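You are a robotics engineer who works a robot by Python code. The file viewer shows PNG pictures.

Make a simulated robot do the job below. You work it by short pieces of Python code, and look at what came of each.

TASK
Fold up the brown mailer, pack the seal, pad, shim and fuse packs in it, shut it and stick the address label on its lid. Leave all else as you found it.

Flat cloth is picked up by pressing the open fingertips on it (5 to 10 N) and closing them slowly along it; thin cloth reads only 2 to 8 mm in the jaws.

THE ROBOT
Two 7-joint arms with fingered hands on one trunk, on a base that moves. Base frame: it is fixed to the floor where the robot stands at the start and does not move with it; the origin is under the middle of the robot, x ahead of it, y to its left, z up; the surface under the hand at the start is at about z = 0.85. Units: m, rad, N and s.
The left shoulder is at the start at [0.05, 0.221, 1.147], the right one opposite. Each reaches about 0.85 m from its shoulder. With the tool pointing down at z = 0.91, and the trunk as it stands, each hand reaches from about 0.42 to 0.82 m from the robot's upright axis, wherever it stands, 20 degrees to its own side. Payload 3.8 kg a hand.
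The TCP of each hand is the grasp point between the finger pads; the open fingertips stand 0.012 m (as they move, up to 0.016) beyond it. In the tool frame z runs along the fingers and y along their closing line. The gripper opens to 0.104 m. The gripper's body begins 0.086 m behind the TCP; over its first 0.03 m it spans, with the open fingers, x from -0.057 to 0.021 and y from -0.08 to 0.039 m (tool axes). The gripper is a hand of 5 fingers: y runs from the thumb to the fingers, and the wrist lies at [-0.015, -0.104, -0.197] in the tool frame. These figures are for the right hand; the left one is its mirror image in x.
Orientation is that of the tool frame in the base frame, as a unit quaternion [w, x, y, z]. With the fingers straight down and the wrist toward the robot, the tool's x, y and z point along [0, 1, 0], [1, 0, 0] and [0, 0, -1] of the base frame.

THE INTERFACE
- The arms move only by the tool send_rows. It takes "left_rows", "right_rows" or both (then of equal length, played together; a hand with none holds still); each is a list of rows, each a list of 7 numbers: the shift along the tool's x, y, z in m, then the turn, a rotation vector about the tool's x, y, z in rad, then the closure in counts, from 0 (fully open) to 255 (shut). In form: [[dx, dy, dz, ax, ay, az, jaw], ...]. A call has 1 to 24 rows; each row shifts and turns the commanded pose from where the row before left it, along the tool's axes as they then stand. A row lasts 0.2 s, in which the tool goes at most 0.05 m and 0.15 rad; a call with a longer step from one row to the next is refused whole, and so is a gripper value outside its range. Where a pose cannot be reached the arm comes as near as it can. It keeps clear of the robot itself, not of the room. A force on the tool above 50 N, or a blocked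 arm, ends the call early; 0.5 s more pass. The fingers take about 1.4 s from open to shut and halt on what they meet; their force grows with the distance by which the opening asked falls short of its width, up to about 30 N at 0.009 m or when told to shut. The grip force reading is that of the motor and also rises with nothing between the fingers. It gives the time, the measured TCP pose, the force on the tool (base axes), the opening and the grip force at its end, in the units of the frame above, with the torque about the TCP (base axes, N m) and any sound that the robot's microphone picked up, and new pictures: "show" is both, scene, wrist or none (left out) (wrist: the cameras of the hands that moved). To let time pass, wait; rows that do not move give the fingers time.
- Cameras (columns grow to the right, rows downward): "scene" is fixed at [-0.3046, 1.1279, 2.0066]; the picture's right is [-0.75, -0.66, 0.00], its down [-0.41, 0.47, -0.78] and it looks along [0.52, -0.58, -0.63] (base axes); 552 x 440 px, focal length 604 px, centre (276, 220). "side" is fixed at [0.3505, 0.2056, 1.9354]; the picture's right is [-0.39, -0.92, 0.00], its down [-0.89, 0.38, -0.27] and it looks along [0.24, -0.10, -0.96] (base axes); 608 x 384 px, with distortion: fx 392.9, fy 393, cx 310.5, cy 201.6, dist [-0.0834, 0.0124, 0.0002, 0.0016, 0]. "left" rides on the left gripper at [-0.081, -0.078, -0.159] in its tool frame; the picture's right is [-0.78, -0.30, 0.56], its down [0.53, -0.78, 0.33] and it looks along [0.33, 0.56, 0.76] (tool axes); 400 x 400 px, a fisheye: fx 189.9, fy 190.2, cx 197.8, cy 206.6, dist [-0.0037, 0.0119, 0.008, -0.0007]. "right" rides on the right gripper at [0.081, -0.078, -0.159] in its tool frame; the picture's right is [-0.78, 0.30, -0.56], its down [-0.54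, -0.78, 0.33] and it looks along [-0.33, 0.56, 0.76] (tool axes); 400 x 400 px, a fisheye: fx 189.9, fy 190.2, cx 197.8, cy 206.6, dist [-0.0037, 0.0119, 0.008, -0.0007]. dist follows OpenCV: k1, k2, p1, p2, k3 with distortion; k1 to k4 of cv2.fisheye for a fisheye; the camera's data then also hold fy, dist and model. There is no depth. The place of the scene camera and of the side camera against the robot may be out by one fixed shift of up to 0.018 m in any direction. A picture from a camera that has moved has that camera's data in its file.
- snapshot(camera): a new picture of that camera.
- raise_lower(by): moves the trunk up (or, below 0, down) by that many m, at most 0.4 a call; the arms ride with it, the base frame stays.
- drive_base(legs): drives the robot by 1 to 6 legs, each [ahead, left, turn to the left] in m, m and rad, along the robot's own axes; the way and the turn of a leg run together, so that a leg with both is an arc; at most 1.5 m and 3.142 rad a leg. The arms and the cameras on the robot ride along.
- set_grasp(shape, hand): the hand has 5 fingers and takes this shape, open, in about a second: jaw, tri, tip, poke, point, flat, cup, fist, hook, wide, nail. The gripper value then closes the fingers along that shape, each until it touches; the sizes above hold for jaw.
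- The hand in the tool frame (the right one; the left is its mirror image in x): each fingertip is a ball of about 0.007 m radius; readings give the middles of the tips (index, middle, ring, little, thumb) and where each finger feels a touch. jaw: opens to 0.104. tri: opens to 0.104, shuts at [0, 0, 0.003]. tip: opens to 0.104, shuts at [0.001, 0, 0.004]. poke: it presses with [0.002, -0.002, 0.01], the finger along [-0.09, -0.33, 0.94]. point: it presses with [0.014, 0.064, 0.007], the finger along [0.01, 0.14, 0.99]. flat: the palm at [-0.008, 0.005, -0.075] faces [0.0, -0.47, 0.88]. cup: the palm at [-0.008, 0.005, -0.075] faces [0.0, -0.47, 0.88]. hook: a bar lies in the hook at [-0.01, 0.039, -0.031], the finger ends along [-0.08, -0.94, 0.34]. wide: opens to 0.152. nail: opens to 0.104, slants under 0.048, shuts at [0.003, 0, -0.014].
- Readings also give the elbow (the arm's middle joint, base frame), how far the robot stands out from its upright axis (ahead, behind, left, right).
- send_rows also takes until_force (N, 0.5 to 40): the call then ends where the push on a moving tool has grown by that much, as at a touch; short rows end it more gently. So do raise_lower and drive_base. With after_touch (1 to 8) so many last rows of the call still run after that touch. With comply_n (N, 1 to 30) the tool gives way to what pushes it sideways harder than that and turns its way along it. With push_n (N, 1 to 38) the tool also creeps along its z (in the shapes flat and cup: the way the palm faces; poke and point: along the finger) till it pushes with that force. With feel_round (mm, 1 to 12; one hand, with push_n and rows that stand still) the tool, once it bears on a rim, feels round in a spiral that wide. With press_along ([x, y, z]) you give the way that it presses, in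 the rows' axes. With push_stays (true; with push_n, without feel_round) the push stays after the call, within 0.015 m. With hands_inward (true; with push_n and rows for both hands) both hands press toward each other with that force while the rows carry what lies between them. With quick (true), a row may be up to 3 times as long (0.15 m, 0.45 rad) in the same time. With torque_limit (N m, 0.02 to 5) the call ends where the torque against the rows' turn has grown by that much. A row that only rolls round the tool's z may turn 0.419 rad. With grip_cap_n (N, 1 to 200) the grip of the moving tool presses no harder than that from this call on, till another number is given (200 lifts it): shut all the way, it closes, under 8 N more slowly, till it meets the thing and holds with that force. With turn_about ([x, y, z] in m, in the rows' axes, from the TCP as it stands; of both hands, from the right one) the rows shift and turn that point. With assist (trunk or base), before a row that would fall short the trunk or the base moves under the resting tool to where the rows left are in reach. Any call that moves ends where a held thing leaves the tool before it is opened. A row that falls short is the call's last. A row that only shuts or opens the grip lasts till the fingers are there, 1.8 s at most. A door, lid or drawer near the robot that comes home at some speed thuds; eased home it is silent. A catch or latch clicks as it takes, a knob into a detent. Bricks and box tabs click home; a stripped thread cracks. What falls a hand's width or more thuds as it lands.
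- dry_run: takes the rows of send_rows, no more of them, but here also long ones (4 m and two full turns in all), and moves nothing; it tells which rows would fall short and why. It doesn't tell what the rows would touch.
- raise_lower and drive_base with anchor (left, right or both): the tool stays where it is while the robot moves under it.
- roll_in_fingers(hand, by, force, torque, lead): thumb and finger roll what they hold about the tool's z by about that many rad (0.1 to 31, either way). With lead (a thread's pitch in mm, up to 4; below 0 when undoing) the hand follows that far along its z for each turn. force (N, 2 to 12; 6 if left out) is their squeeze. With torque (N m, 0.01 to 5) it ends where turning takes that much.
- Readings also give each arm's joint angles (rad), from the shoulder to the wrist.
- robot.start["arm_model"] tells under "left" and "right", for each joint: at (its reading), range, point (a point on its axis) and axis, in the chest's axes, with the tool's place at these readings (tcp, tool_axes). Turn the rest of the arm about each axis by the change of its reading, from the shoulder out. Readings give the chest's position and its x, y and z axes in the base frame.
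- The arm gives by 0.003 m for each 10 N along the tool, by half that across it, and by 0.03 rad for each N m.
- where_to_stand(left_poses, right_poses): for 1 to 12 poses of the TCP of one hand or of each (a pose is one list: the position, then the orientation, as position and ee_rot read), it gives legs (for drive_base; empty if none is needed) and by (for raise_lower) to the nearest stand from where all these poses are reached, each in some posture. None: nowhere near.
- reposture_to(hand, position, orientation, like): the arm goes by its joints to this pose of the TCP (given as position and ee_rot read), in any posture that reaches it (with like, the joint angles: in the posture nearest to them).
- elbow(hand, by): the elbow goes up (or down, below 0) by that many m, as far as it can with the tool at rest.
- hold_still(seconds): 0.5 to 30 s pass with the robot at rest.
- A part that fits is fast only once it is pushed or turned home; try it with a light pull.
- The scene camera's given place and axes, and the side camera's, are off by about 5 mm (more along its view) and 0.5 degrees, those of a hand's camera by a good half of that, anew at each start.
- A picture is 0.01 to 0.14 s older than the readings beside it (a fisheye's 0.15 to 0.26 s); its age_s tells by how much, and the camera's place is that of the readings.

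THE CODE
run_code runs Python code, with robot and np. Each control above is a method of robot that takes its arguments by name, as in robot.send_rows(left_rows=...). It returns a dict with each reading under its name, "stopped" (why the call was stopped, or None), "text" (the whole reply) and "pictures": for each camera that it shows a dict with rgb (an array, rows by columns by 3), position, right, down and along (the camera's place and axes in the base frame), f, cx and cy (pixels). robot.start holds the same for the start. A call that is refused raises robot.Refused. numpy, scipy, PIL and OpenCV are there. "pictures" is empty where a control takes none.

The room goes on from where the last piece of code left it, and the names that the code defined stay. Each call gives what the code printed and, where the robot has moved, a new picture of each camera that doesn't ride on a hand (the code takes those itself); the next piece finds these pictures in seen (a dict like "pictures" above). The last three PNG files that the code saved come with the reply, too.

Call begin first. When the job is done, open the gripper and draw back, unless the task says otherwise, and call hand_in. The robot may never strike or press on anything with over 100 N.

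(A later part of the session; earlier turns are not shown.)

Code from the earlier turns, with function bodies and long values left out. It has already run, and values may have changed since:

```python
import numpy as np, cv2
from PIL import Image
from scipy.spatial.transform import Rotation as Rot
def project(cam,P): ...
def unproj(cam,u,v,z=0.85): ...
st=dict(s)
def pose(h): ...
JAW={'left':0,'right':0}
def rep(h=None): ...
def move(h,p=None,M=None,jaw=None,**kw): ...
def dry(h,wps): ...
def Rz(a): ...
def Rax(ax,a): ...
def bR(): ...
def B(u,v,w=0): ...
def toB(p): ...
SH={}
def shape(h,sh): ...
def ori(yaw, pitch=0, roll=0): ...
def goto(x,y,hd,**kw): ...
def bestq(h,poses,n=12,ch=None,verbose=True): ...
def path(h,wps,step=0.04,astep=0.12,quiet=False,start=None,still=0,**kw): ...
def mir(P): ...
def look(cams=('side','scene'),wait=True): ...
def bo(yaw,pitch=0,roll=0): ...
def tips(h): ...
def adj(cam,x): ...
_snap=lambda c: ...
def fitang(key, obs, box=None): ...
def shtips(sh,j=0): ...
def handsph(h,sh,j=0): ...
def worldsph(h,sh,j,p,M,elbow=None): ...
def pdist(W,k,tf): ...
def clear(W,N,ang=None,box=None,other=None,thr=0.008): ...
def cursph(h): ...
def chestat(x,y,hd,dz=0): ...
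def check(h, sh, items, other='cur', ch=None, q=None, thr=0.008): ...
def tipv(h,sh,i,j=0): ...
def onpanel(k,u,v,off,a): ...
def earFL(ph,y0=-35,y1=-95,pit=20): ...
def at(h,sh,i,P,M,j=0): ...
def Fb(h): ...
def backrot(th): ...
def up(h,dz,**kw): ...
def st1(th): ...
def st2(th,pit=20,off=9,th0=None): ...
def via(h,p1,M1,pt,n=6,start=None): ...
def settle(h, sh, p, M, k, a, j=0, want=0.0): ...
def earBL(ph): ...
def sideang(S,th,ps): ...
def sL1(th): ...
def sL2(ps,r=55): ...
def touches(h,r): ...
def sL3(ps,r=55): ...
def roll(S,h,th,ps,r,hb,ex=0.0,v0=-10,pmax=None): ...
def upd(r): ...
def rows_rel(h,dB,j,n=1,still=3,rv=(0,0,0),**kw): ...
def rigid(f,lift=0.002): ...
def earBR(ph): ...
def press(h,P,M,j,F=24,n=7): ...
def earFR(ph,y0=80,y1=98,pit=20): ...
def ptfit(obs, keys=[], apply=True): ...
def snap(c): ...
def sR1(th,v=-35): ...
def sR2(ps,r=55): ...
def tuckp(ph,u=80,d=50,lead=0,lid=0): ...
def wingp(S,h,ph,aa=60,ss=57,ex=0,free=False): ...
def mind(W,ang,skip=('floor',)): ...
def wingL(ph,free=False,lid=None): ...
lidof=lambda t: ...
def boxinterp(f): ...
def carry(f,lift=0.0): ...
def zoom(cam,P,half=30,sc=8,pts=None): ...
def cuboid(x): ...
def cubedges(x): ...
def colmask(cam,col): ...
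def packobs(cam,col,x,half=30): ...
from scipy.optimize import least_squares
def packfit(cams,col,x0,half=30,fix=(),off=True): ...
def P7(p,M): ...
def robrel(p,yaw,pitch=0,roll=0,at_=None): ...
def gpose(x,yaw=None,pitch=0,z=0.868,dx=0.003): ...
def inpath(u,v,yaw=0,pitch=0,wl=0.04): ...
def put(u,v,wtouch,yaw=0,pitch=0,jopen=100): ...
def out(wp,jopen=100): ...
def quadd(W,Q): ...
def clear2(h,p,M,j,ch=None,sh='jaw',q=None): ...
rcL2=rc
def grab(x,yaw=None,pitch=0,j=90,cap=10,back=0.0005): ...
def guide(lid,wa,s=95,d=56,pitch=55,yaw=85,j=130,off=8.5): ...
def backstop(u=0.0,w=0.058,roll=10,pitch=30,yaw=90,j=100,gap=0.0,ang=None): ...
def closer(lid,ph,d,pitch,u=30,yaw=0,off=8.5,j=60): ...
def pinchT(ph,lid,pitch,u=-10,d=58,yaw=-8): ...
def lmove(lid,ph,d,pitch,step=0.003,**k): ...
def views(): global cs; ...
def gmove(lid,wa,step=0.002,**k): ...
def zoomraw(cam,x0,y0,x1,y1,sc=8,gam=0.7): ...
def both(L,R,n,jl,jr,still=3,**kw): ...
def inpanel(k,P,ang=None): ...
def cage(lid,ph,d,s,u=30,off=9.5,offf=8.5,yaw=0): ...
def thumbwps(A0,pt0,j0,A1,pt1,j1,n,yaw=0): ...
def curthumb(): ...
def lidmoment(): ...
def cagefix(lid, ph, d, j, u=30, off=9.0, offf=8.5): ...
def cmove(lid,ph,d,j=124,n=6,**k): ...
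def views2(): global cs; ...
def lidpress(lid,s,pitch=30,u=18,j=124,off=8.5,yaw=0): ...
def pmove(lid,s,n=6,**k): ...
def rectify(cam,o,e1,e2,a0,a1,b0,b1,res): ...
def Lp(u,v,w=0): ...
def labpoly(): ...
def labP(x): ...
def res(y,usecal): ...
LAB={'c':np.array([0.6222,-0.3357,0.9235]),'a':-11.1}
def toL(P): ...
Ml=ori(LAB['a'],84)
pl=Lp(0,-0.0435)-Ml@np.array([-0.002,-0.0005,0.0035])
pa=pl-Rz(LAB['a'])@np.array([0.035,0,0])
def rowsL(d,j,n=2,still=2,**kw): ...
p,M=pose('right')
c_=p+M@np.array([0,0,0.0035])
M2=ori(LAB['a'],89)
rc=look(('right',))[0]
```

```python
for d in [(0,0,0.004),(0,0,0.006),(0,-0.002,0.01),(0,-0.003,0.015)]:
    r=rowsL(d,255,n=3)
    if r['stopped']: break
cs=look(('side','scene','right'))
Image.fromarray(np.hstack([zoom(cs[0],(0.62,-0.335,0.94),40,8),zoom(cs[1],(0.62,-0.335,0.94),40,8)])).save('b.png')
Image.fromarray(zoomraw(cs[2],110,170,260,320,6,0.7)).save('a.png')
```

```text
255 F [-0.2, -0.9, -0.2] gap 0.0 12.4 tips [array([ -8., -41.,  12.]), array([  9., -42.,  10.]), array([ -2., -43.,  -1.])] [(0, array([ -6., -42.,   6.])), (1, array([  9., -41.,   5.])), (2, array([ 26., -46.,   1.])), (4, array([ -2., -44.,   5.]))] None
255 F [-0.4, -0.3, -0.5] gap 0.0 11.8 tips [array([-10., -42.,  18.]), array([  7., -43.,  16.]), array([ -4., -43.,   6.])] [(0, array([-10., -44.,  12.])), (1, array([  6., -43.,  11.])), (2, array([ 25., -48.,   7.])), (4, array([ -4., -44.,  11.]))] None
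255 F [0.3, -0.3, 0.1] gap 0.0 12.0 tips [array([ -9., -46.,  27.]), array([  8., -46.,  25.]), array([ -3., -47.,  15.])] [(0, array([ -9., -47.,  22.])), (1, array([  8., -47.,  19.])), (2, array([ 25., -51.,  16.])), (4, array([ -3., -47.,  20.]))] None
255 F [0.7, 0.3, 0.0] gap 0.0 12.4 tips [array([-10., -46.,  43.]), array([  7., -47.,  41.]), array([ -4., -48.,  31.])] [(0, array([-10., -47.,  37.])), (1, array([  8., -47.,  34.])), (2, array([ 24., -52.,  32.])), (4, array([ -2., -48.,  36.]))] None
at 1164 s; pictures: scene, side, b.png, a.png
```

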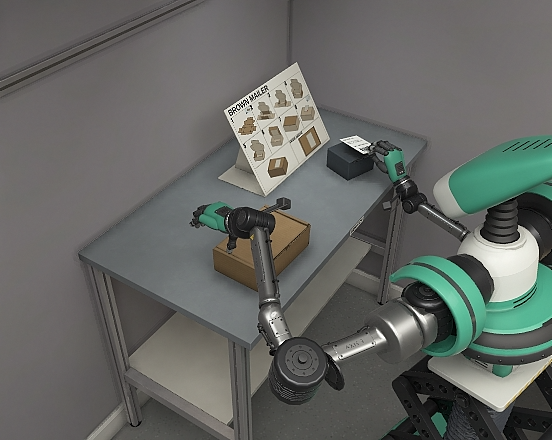

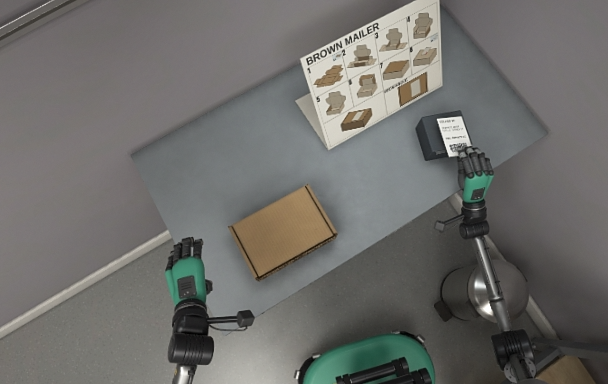

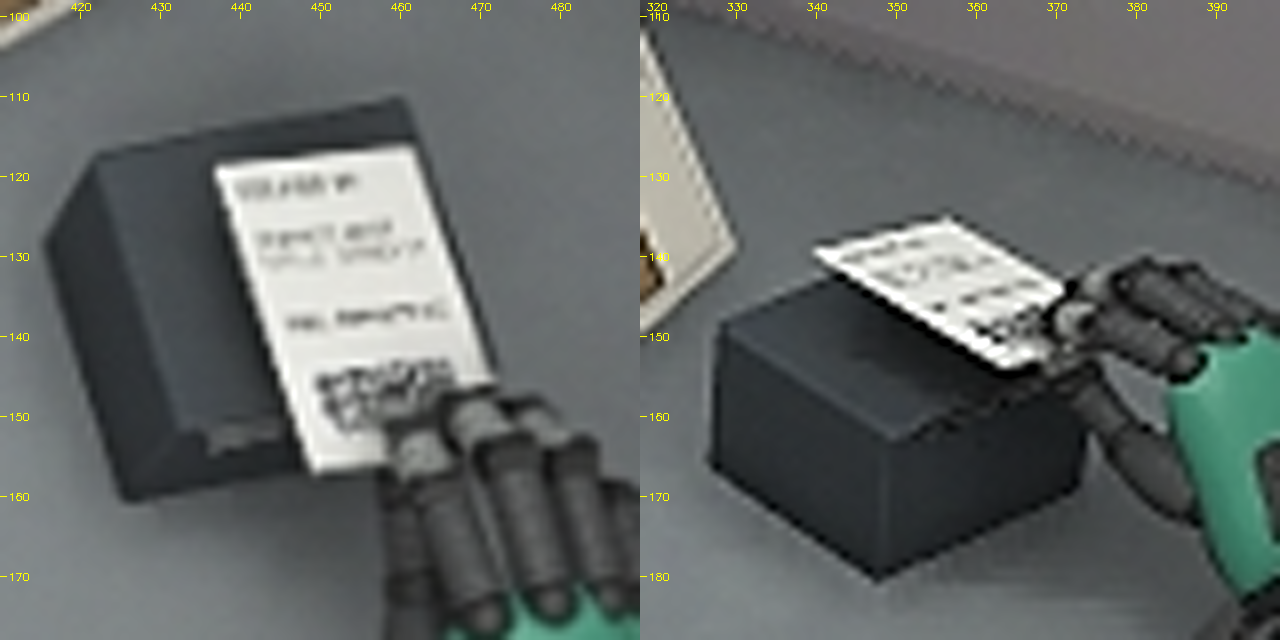

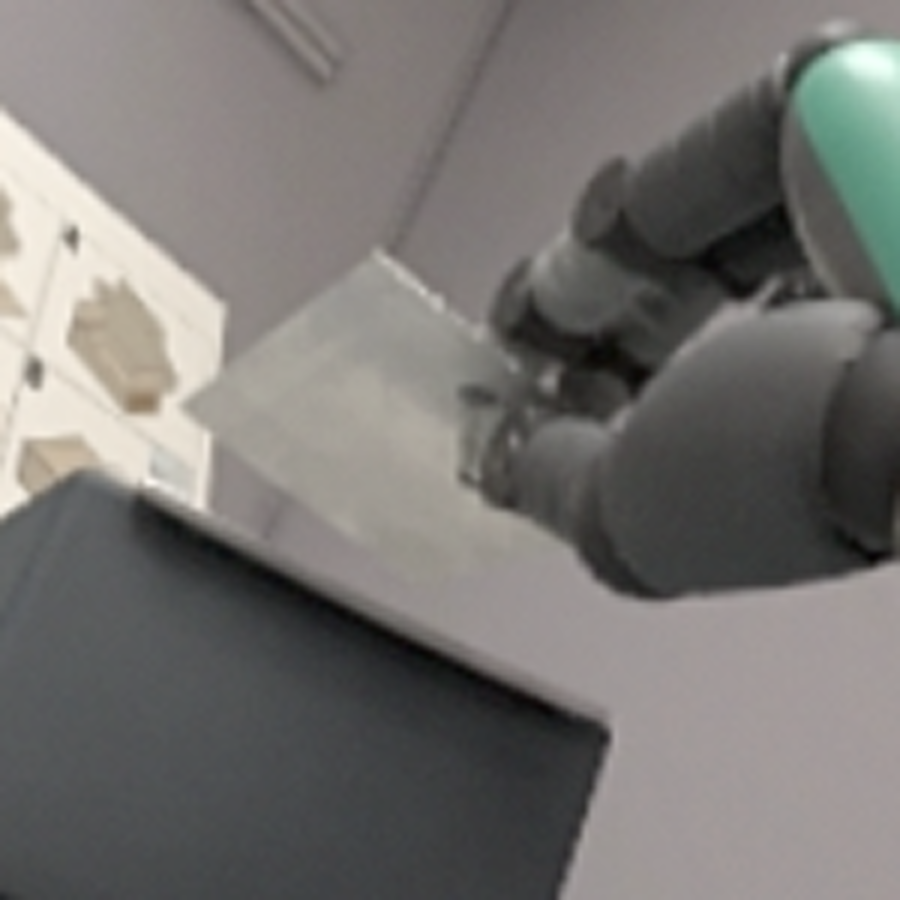

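```python
rcH=cs[2];pH,MH=pose('right')
p,M=pose('right')
r=path('right',[(p+[-0.03,0.005,0.035],M,255),(np.array([0.52,-0.27,1.02]),ori(-8,78),255)],step=0.015,astep=0.06,still=1)
def labpose(tilt,dz=0.0,du=0.0,dv_=0.0):
    # label frame (x: toward its top, y: left, z: up) with its far edge on the lid
    R_=bR()@np.array([[0,-1,0],[1,0,0],[0,0,1]])@Rax([0,1,0],tilt)
    far=B(0.020+du,0.0567+dv_,0.0815+dz);return far-R_[:,0]*0.0567,R_
# first guess of the label in the hand
Rl=Rz(LAB['a'])@Rax([1,0,0],8);cl=Lp(-0.003,-0.0045,0.036)
G=(MH.T@(cl-pH),MH.T@Rl)
def handfor(c,R_): M=R_@G[1].T;return c-M@G[0],M
P_=[handfor(*labpose(20,0.04)),handfor(*labpose(20))]
print(toB(P_[1][0]),P_[1][1])
def poke(u,v,w,yaw=-60,pitch=25): return at('left','poke',0,B(u,v,w),bo(yaw,pitch))
PL=[poke(0.0,0.045,0.15),poke(0.02,0.045,0.093)]
print(SH['poke'])
for x,y,hd in [(-0.08,0.26,6),(-0.05,0.22,6),(-0.08,0.3,0)]:
    ch=chestat(x,y,hd);print(x,y,hd)
    check('right','jaw',[('r',p,M,255,{}) for p,M in P_],other=None,ch=ch,thr=0.025)
    q_=bestq('left',PL,n=5,ch=ch)
    check('left','poke',[('l',p,M,0,{}) for p,M in PL],other=worldsph('right','jaw',255,*P_[1]),ch=ch,q=q_,thr=0.02)
```

```text
> right_touch: [[0.0069, 0.0022, 0.0027], [-0.0104, 0.0002, 0.0028], [-0.0267, -0.0025, -0.0009], -, [-0.0005, 0.0, 0.0025]]
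  > right joints allow a turn about the tool's z of: [0.349, -4.887]
right p [ 0.5204 -0.2708  1.0197] z [ 0.97 -0.14 -0.21] y [ 0.21 -0.03  0.98] F [0.1, 0.9, 1.0] gap 0.0 gf 12.1
[ 0.0203 -0.04    0.1166] [[-0.151   0.3406  0.928 ]
 [ 0.9801  0.174   0.0957]
 [-0.1289  0.924  -0.3601]]
[[-0.0023  0.0009  0.0025]
 [ 0.0085 -0.0041 -0.0467]
 [ 0.0243 -0.0075 -0.0547]
 [ 0.0364 -0.0083 -0.0622]
 [-0.0073 -0.003  -0.041 ]]
-0.08 0.26 6
r ik 0.35 []
r ik 0.38 ['front-th 7', 'lid-th 11', 'tuck-th 11']
bestq (np.float64(-0.4284679044312302), np.float64(5.53298583049218e-16), array([ 1.4792,  0.0929, -1.0267,  0.9373,  1.4639, -0.8005, -0.4616]), array([0.2399, 0.5152, 1.072 ]))
l ik 0.49 []
l ik 0.43 ['lid-tip0 5']
-0.05 0.22 6
r ik 0.24 []
r ik 0.27 ['front-th 7', 'lid-th 11', 'tuck-th 11']
bestq (np.float64(-0.6288248183771202), np.float64(4.147211914117109e-16), array([ 1.3984,  0.2789, -0.9994,  1.2183,  1.4132, -0.8364, -0.356 ]), array([0.2539, 0.5285, 1.0514]))
l ik 0.68 []
l ik 0.62 ['lid-tip0 5']
-0.08 0.3 0
r ik 0.44 []
r ik 0.47 ['front-th 7', 'lid-th 11', 'tuck-th 11']
bestq (np.float64(-0.5222628982440708), np.float64(6.446263766297437e-16), array([ 1.4644,  0.1862, -1.0478,  1.0468,  1.3628, -0.7693, -0.2961]), array([0.2626, 0.5474, 1.0676]))
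l ik 0.59 []
l ik 0.52 ['lid-tip0 5']
at 1167 s; pictures: scene, side
```

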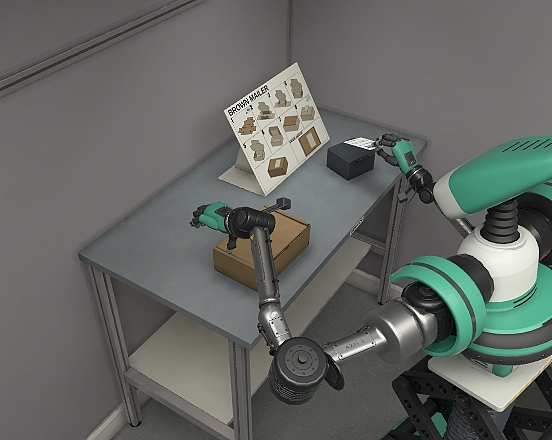

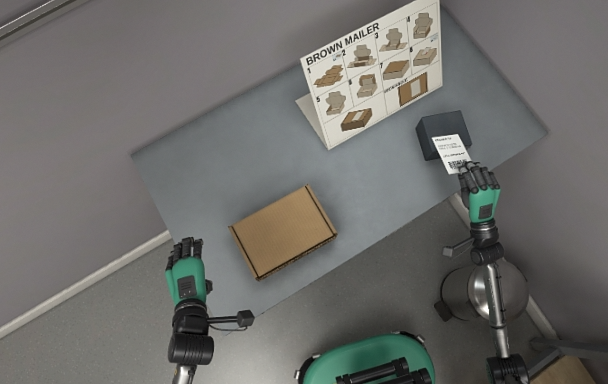

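```python
r=goto(-0.08,0.30,0)
rep('right');rep('left')
shape('left','poke')
ph_,Mh_=handfor(*labpose(20,0.04))
print(dry('right',[(ph_+[0,-0.1,0.02],Mh_),(ph_,Mh_)]))
r=path('right',[(ph_+[0,-0.1,0.02],Mh_,255),(ph_,Mh_,255)],step=0.015,astep=0.06,still=2);print(st['right_joint angles'],st['right_elbow'])
pl0,Ml0=poke(-0.10,0.04,0.17)
print(dry('left',[(pl0,Ml0)]),st['left_joint angles'])
```

```text
[-0.0785, 0.3013, -0.004] None
right p [ 0.5543 -0.003   1.0207] z [ 0.98 -0.02 -0.21] y [ 0.21 -0.    0.98] F [-0.6, 0.6, 0.1] gap 0.0 gf 12.2
left p [0.4848 0.6476 1.0686] z [ 0.34 -0.   -0.94] y [ 0.94 -0.    0.34] F [0.5, 0.6, -1.0] gap 0.0793 gf 0.1
every row is in reach
right fingertips at the last pose, as now bent (base frame): [[0.531, 0.175, 1.011], [0.533, 0.159, 1.011], [0.531, 0.14, 1.013], [0.524, 0.125, 1.02], [0.527, 0.168, 1.001]]
  > right_touch: [[0.0076, 0.0007, 0.0043], [-0.009, 0.0001, 0.0043], [-0.0267, -0.0021, 0.0], -, [-0.0003, 0.0007, 0.0036]]
  > right joints allow a turn about the tool's z of: [0.175, -5.236]
right p [0.5263 0.1657 1.005 ] z [ 0.93  0.09 -0.36] y [0.34 0.17 0.92] F [-0.2, 0.3, -0.4] gap 0.0 gf 12.2
[0.202, 0.03, -0.133, 2.075, 0.169, -0.271, -0.246] [0.0166, 0.0728, 0.8364]
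every row is in reach
left fingertips at the last pose, as now bent (base frame): [[0.596, 0.296, 1.018], [0.59, 0.323, 1.062], [0.599, 0.337, 1.068], [0.607, 0.349, 1.073], [0.58, 0.311, 1.057]] [1.564, 1.468, -1.126, 2.012, 1.122, -0.988, 0.654]
at 1174 s; pictures: scene, side
```

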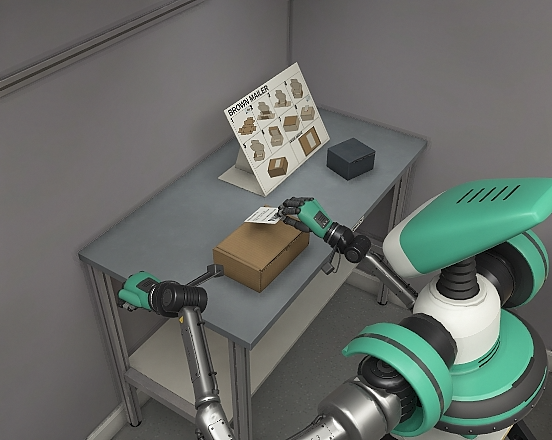

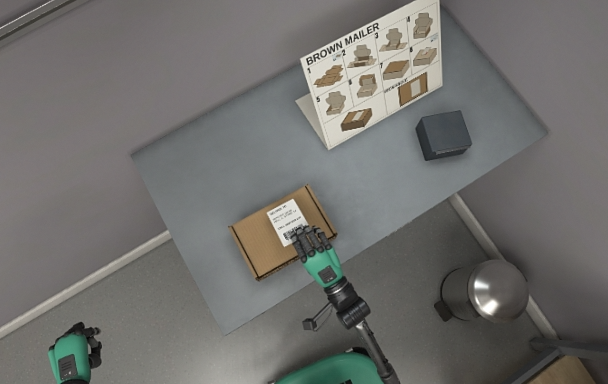

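```python
r=path('left',[(B(-0.28,0.0,0.2),bo(-30,22),0),(pl0,Ml0,0)],step=0.03,still=2);print(st['left_joint angles'],st['left_elbow'])
cs=look(('side','scene','left','right'))
def labcorners(c,R_): return np.array([c+R_@np.array([sv*0.0567,-su*0.0375,0]) for su,sv in ((-1,-1),(1,-1),(1,1),(-1,1))])
def heldlab():
    p,M=pose('right');return p+M@G[0],M@G[1]
def lidpoly(): return [np.array([B(-0.12,-0.0785,0.081),B(0.12,-0.0785,0.081),B(0.12,0.0785,0.081),B(-0.12,0.0785,0.081)])]
def show4(pts=None,halfs=(50,50,100,100)):
    c_,R_=heldlab();P=[labcorners(c_,R_)]+lidpoly() if pts is None else pts
    Image.fromarray(np.hstack([zoom(c,B(0.01,0,0.1),60,6,P) for c in cs[:2]])).save('a.png')
    Image.fromarray(zoom(cs[2],B(0.02,0,0.1),110,4,P)).save('b.png')
    Image.fromarray(zoom(cs[3],B(0.02,0,0.1),110,4,P)).save('c.png')
show4()
```

```text
> right_touch: [[0.0073, 0.0006, 0.0037], [-0.0103, -0.0012, 0.0049], [-0.0256, -0.0025, 0.0005], -, [0.0002, 0.0002, 0.0031]]
  > left joints allow a turn about the tool's z of: [0.873, -2.443]
left p [0.5964 0.2964 1.0194] z [ 0.25 -0.35 -0.91] y [ 0.53 -0.73  0.42] F [-0.6, 0.5, -0.2] gap 0.0 gf 0.0
[1.511, 0.499, -1.14, 1.276, 1.597, -0.771, -0.34] [0.2421, 0.6355, 1.0814]
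at 1177 s; pictures: scene, side, a.png, b.png, c.png
```

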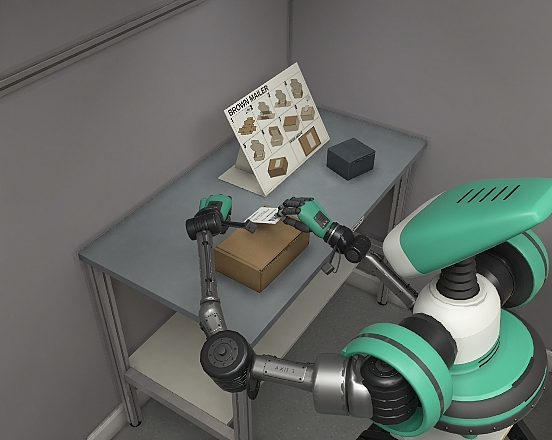

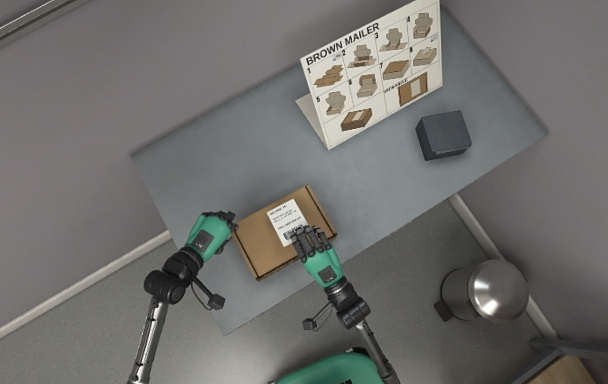

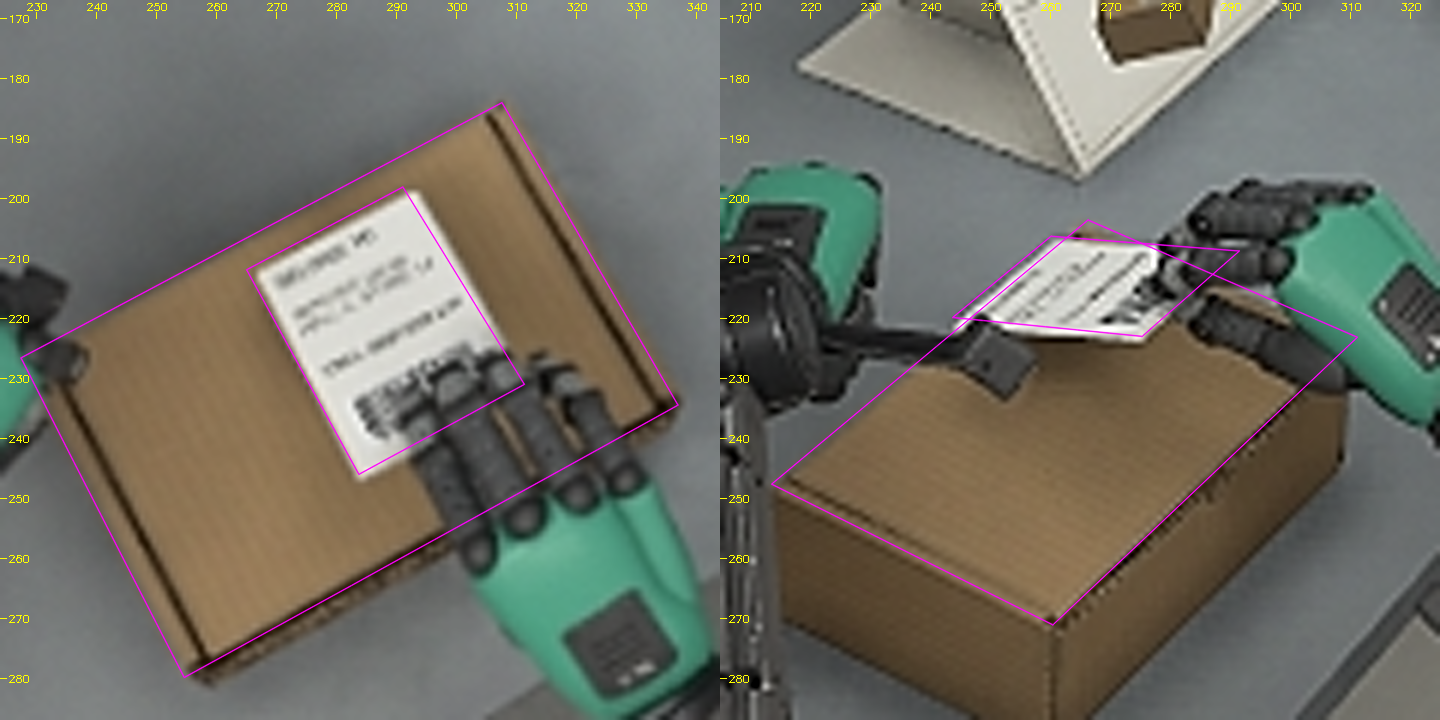

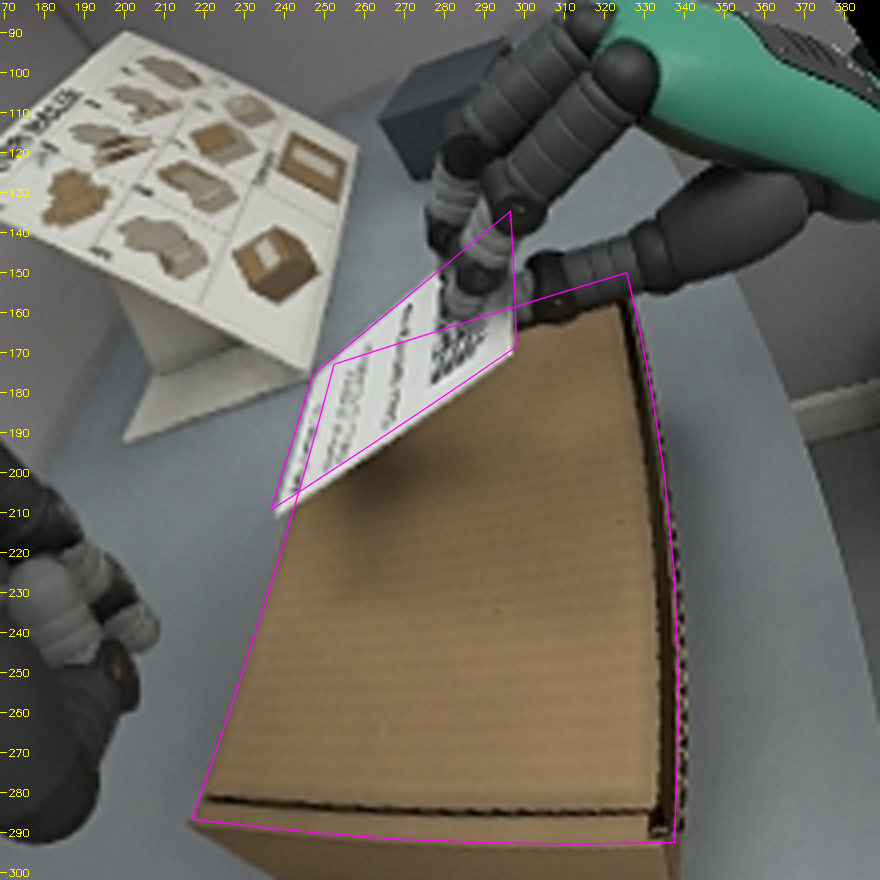

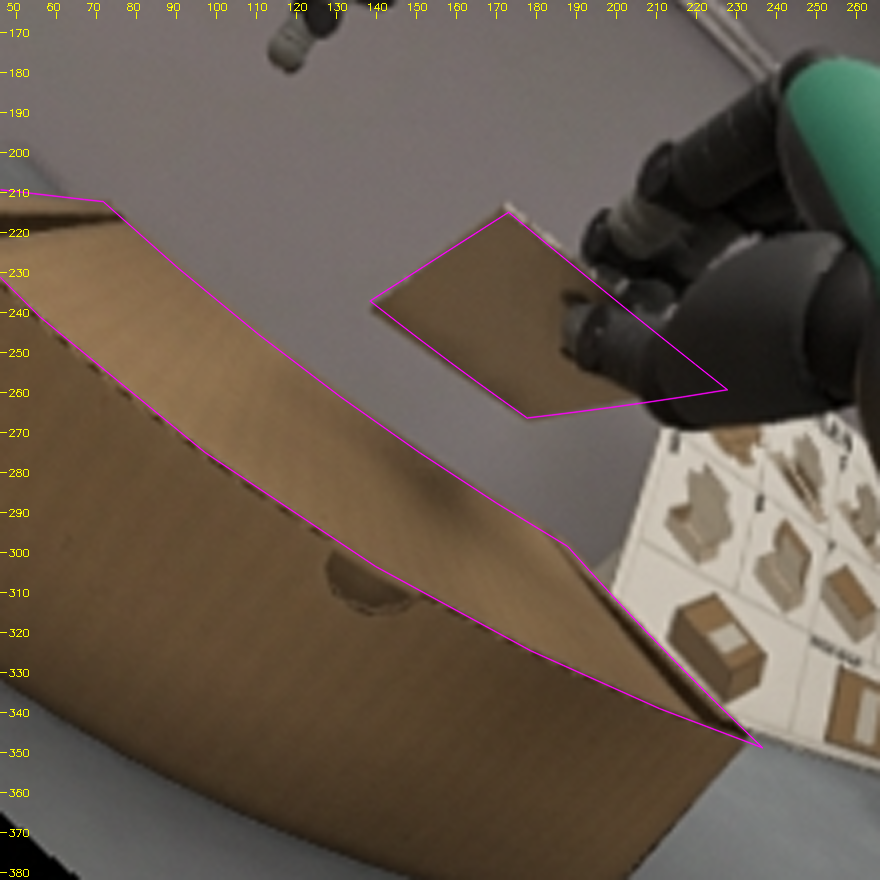

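```python
obs=[(0,3,265.7,211.8),(0,2,293.3,198.5),(0,0,283.7,247),(1,3,243.5,221.3),(1,0,275.3,224),(1,2,260,206),(2,3,238,211),(2,2,247.3,175),(2,0,297.5,170),(3,3,139,239),(3,2,177,267),(3,0,172,213.5)]
c0_,R0_=heldlab()
def res(y):
    P=labcorners(c0_+y[:3]/1000,Rot.from_rotvec(np.radians(y[3:6])).as_matrix()@R0_)
    return np.concatenate([(project(cs[k],P[i])[0]-[u,v])*(1.5 if k==0 else 1) for k,i,u,v in obs])
s=least_squares(res,np.zeros(6));print(s.x.round(1),np.sqrt(np.mean(s.fun**2)))
c1_,R1_=c0_+s.x[:3]/1000,Rot.from_rotvec(np.radians(s.x[3:6])).as_matrix()@R0_
p,M=pose('right');G=(M.T@(c1_-p),M.T@R1_)
print([(toB(q_)*1000).round(1) for q_ in labcorners(c1_,R1_)])
P_=[handfor(*labpose(20,0.02)),handfor(*labpose(20,0.007))]
check('right','jaw',[('r',p,M,255,{}) for p,M in P_+[handfor(*labpose(20,0))]],thr=0.025)
r=path('right',[(p,M,255) for p,M in P_],step=0.006,astep=0.03,still=3)
cs=look(('side','scene','left','right'));show4()
print([(toB(q_)*1000).round(1) for q_ in labcorners(*heldlab())])
```

```text
[-0.8  0.2 -0.3 -1.8  1.1 -0.7] 0.8163643552759342
[array([-17.6, -51.2, 158.5]), array([ 57.4, -52.3, 160.6]), array([ 60. ,  53.3, 119.2]), array([-15. ,  54.3, 117.1])]
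r ik 0.48 ['front-th 23']
r ik 0.49 ['front-th 12', 'lid-th 16', 'tuck-th 16']
r ik 0.50 ['front-th 5', 'lid-th 9', 'tuck-th 9']
  > right_touch: [[0.007, 0.0012, 0.0033], [-0.0096, -0.0009, 0.0037], [-0.026, -0.0025, 0.0], -, [-0.0001, -0.0005, 0.0025]]
  > right joints allow a turn about the tool's z of: [0.175, -1.222]
right p [0.5297 0.1674 0.9722] z [ 0.93  0.12 -0.34] y [0.32 0.15 0.94] F [0.8, -0.3, 0.0] gap 0.0 gf 12.2
[array([-18.5, -48.3, 126.5]), array([ 56.5, -48.5, 126.9]), array([57. , 58.2, 88.3]), array([-18. ,  58.3,  87.9])]
at 1180 s; pictures: scene, side, a.png, b.png, c.png
```

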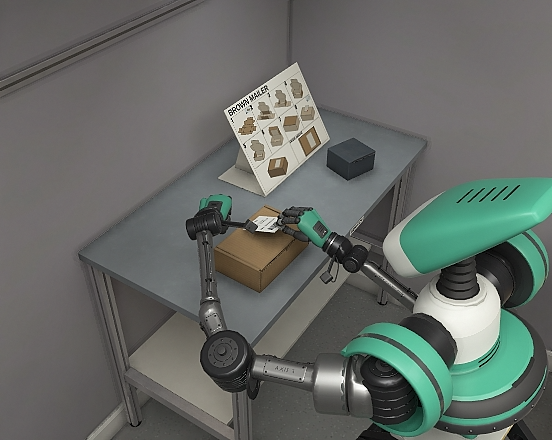

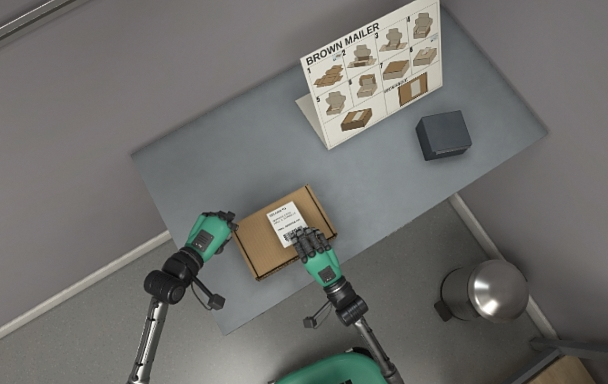

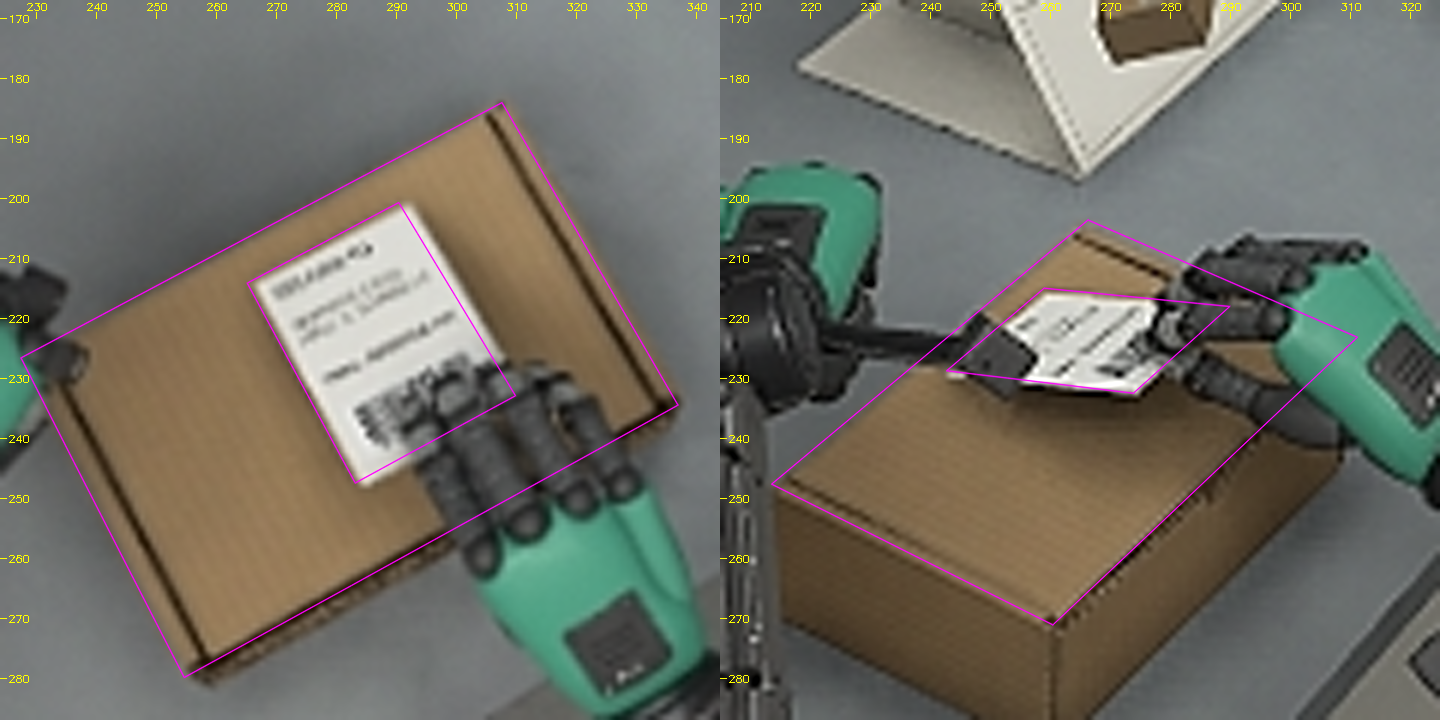

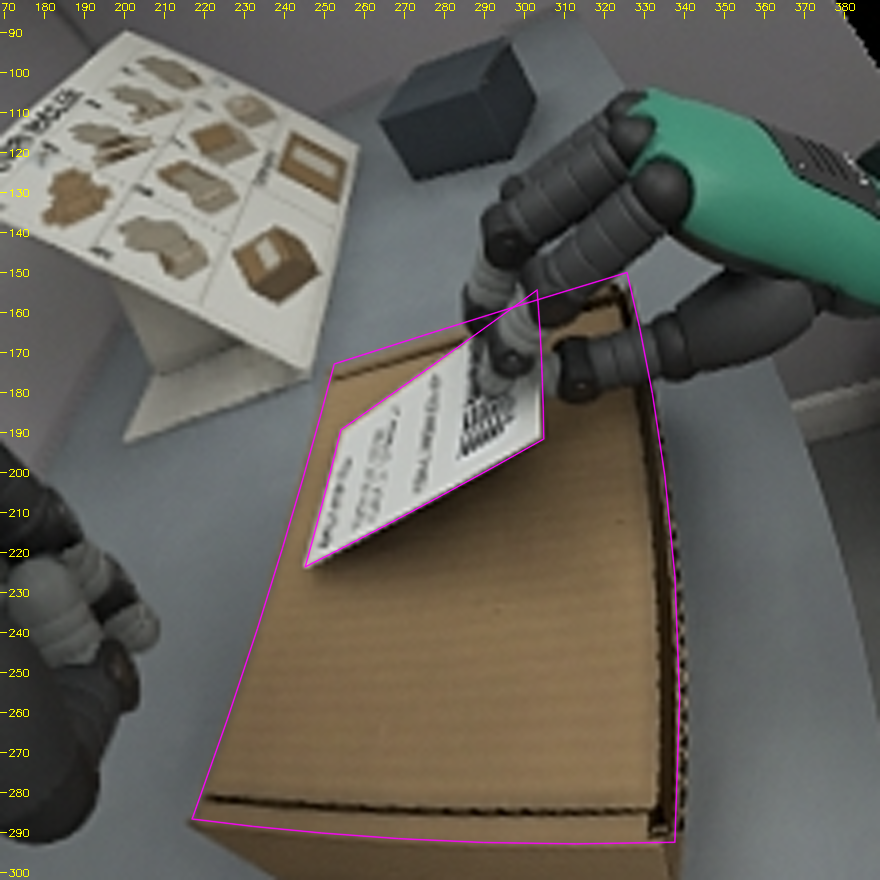

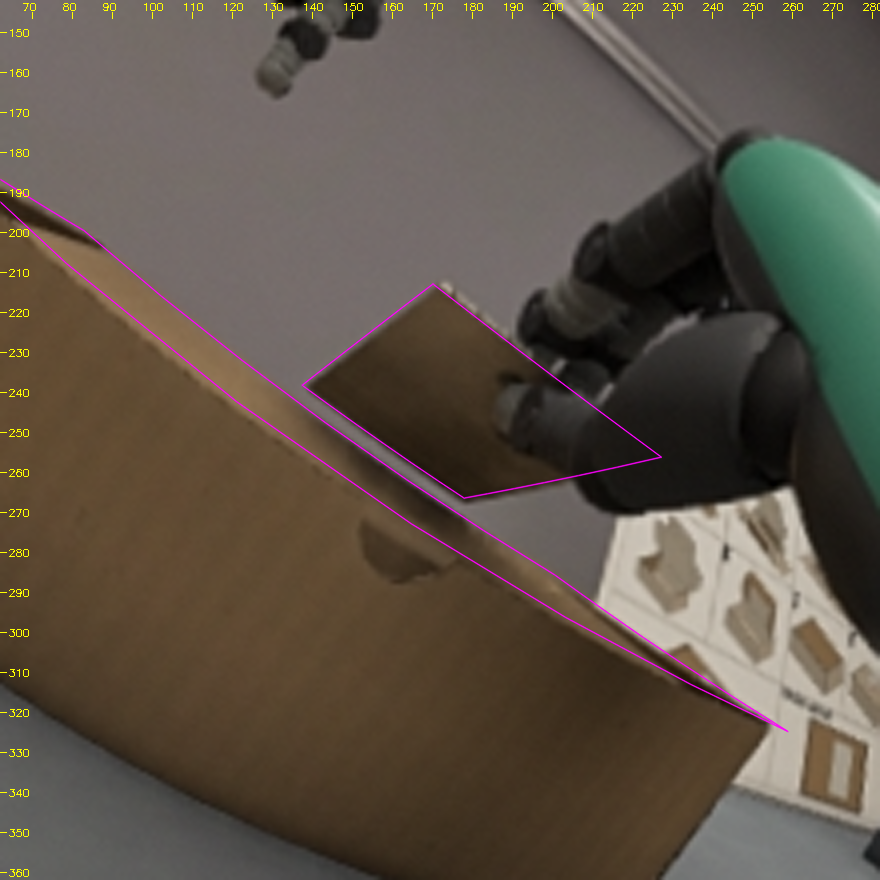

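```python
r=rows_rel('right',(-0.0005,-0.002,-0.003),255,n=2,still=3)
for i in range(3):
    r=rows_rel('right',(0,0,-0.0015),255,n=1,still=3)
    print([(toB(q_)*1000).round(1) for q_ in labcorners(*heldlab())[2:]])
pk,Mk=poke(0.02,0.05,0.115)
check('left','poke',[('l',p,M,0,{}) for p,M in [poke(-0.03,0.05,0.15),(pk,Mk),poke(0.02,0.05,0.092)]],thr=0.02)
r=path('left',[(*poke(-0.03,0.05,0.15),0),(pk,Mk,0)],step=0.015,still=2)
cs=look(('side','scene','left','right'));show4();print((tips('left')*1000).round())
```

```text
255 F [ 0.1 -0.3  0.1] gap 0.0 12.2 tcp [ 21. -40. 120.] [(0, [13.0, -35.0, 119.0]), (1, [30.0, -35.0, 119.0]), (2, [48.0, -39.0, 120.0]), (4, [21.0, -37.0, 119.0])] None
255 F [ 0.   0.3 -0.1] gap 0.0 12.2 tcp [ 21. -40. 119.] [(0, [14.0, -36.0, 118.0]), (1, [31.0, -35.0, 117.0]), (2, [47.0, -40.0, 119.0]), (4, [21.0, -37.0, 117.0])] None
[array([57.4, 56.2, 84.5]), array([-17.6,  56.5,  84.1])]
255 F [-0.3 -0.2 -0.1] gap 0.0 12.0 tcp [ 20. -39. 117.] [(0, [12.0, -37.0, 116.0]), (1, [30.0, -34.0, 116.0]), (2, [47.0, -39.0, 118.0]), (4, [21.0, -36.0, 117.0])] None
[array([56.8, 56.9, 83.2]), array([-18.2,  57.2,  82.8])]
255 F [0.1 0.5 0.1] gap 0.0 12.5 tcp [ 20. -40. 116.] [(0, [12.0, -36.0, 114.0]), (1, [30.0, -36.0, 114.0]), (2, [46.0, -39.0, 115.0]), (4, [21.0, -37.0, 115.0])] None
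[array([56.7, 56.1, 81.5]), array([-18.3,  56.5,  81.1])]
l ik 0.68 []
l ik 0.52 []
l ik 0.51 ['lid-tip0 4']
  > right_touch: [[0.0073, 0.0012, 0.0041], [-0.0098, -0.0014, 0.0038], [-0.0255, -0.0043, -0.0006], -, [-0.0002, 0.0005, 0.0024]]
  > left joints allow a turn about the tool's z of: [0.349, 0.0]
left p [0.6189 0.1821 0.9685] z [ 0.25 -0.34 -0.91] y [ 0.53 -0.74  0.42] F [-0.3, 0.0, 0.2] gap 0.0 gf 0.2
[[ 18.  51. 116.]
 [-11.  48. 160.]
 [-23.  59. 166.]
 [-34.  68. 171.]
 [  0.  37. 154.]]
at 1187 s; pictures: scene, side, a.png, b.png, c.png
```

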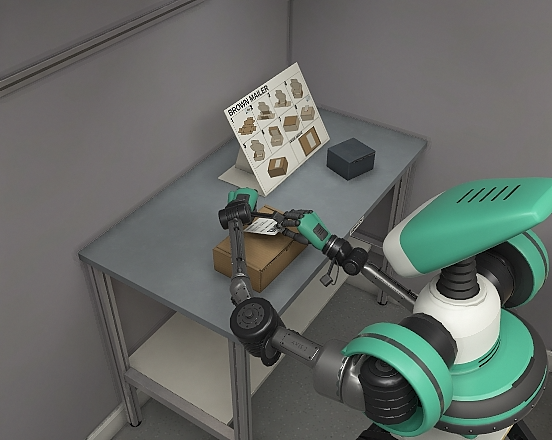

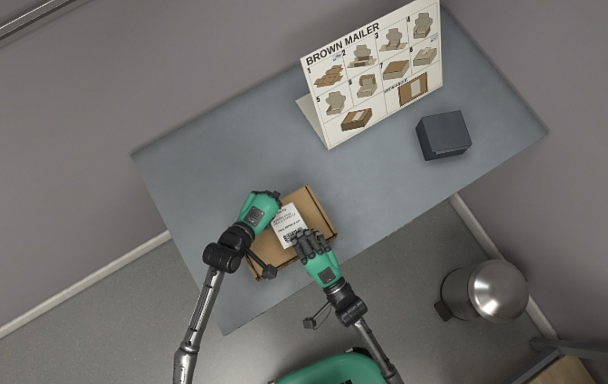

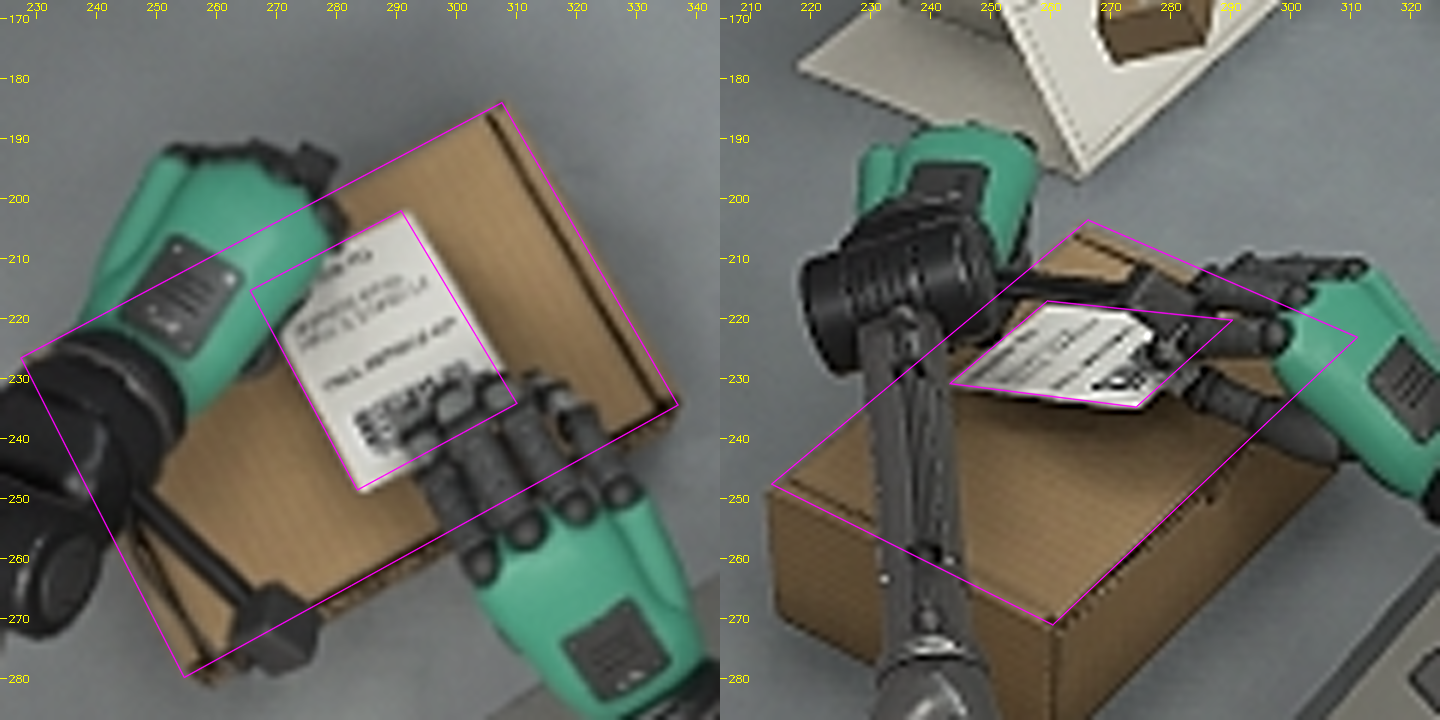

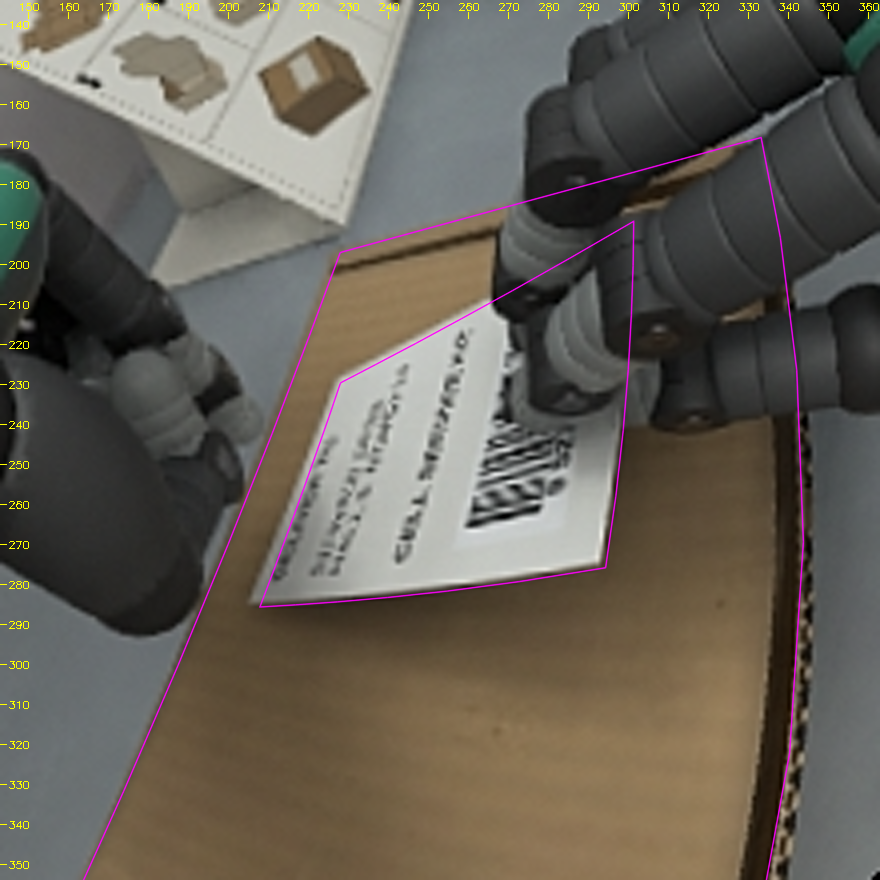

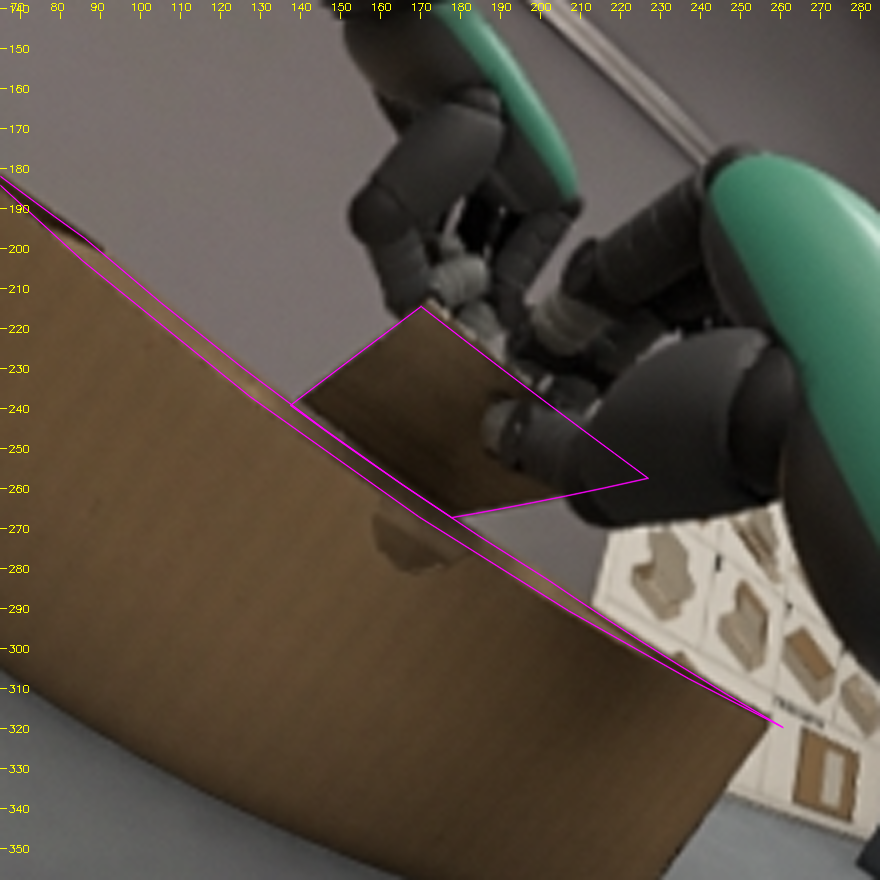

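```python
pk,Mk=poke(0.02,0.049,0.097)
r=path('left',[(pk,Mk,0)],step=0.006,still=2,quiet=True)
r=move('left',pk-[0,0,0.012],Mk,0,step=0.0015,until_force=1.5,quiet=True);print(r['stopped'],Fb('left'),touches('left',r),(tips('left')[0]*1000).round(1))
r=upd(robot.send_rows(left_rows=[[0,0,0,0,0,0,0]]*6,push_n=3,push_stays=True,press_along=list(map(float,Mk.T@[0,0,-1]))));print(r['stopped'],Fb('left'),touches('left',r),(tips('left')[0]*1000).round(1),Fb('right'),touches('right',r))
cs=look(('side','scene','left','right'));show4()
```

```text
stopped in row 6 (left hand): the force on the tool changed by as much as was asked; the commanded pose now lies on the row's line, as far along as the tool got [0.7 1.3 1.5] [(0, [19.0, 46.0, 85.0])] [19.  47.3 90. ]
None [0.5 0.5 2.4] [(0, [19.0, 46.0, 84.0])] [19.1 47.4 89.6] [-0.  -0.3 -0.4] [(0, [13.0, -36.0, 115.0]), (1, [30.0, -36.0, 114.0]), (2, [47.0, -39.0, 116.0]), (4, [20.0, -37.0, 115.0])]
at 1192 s; pictures: scene, side, a.png, b.png, c.png
```

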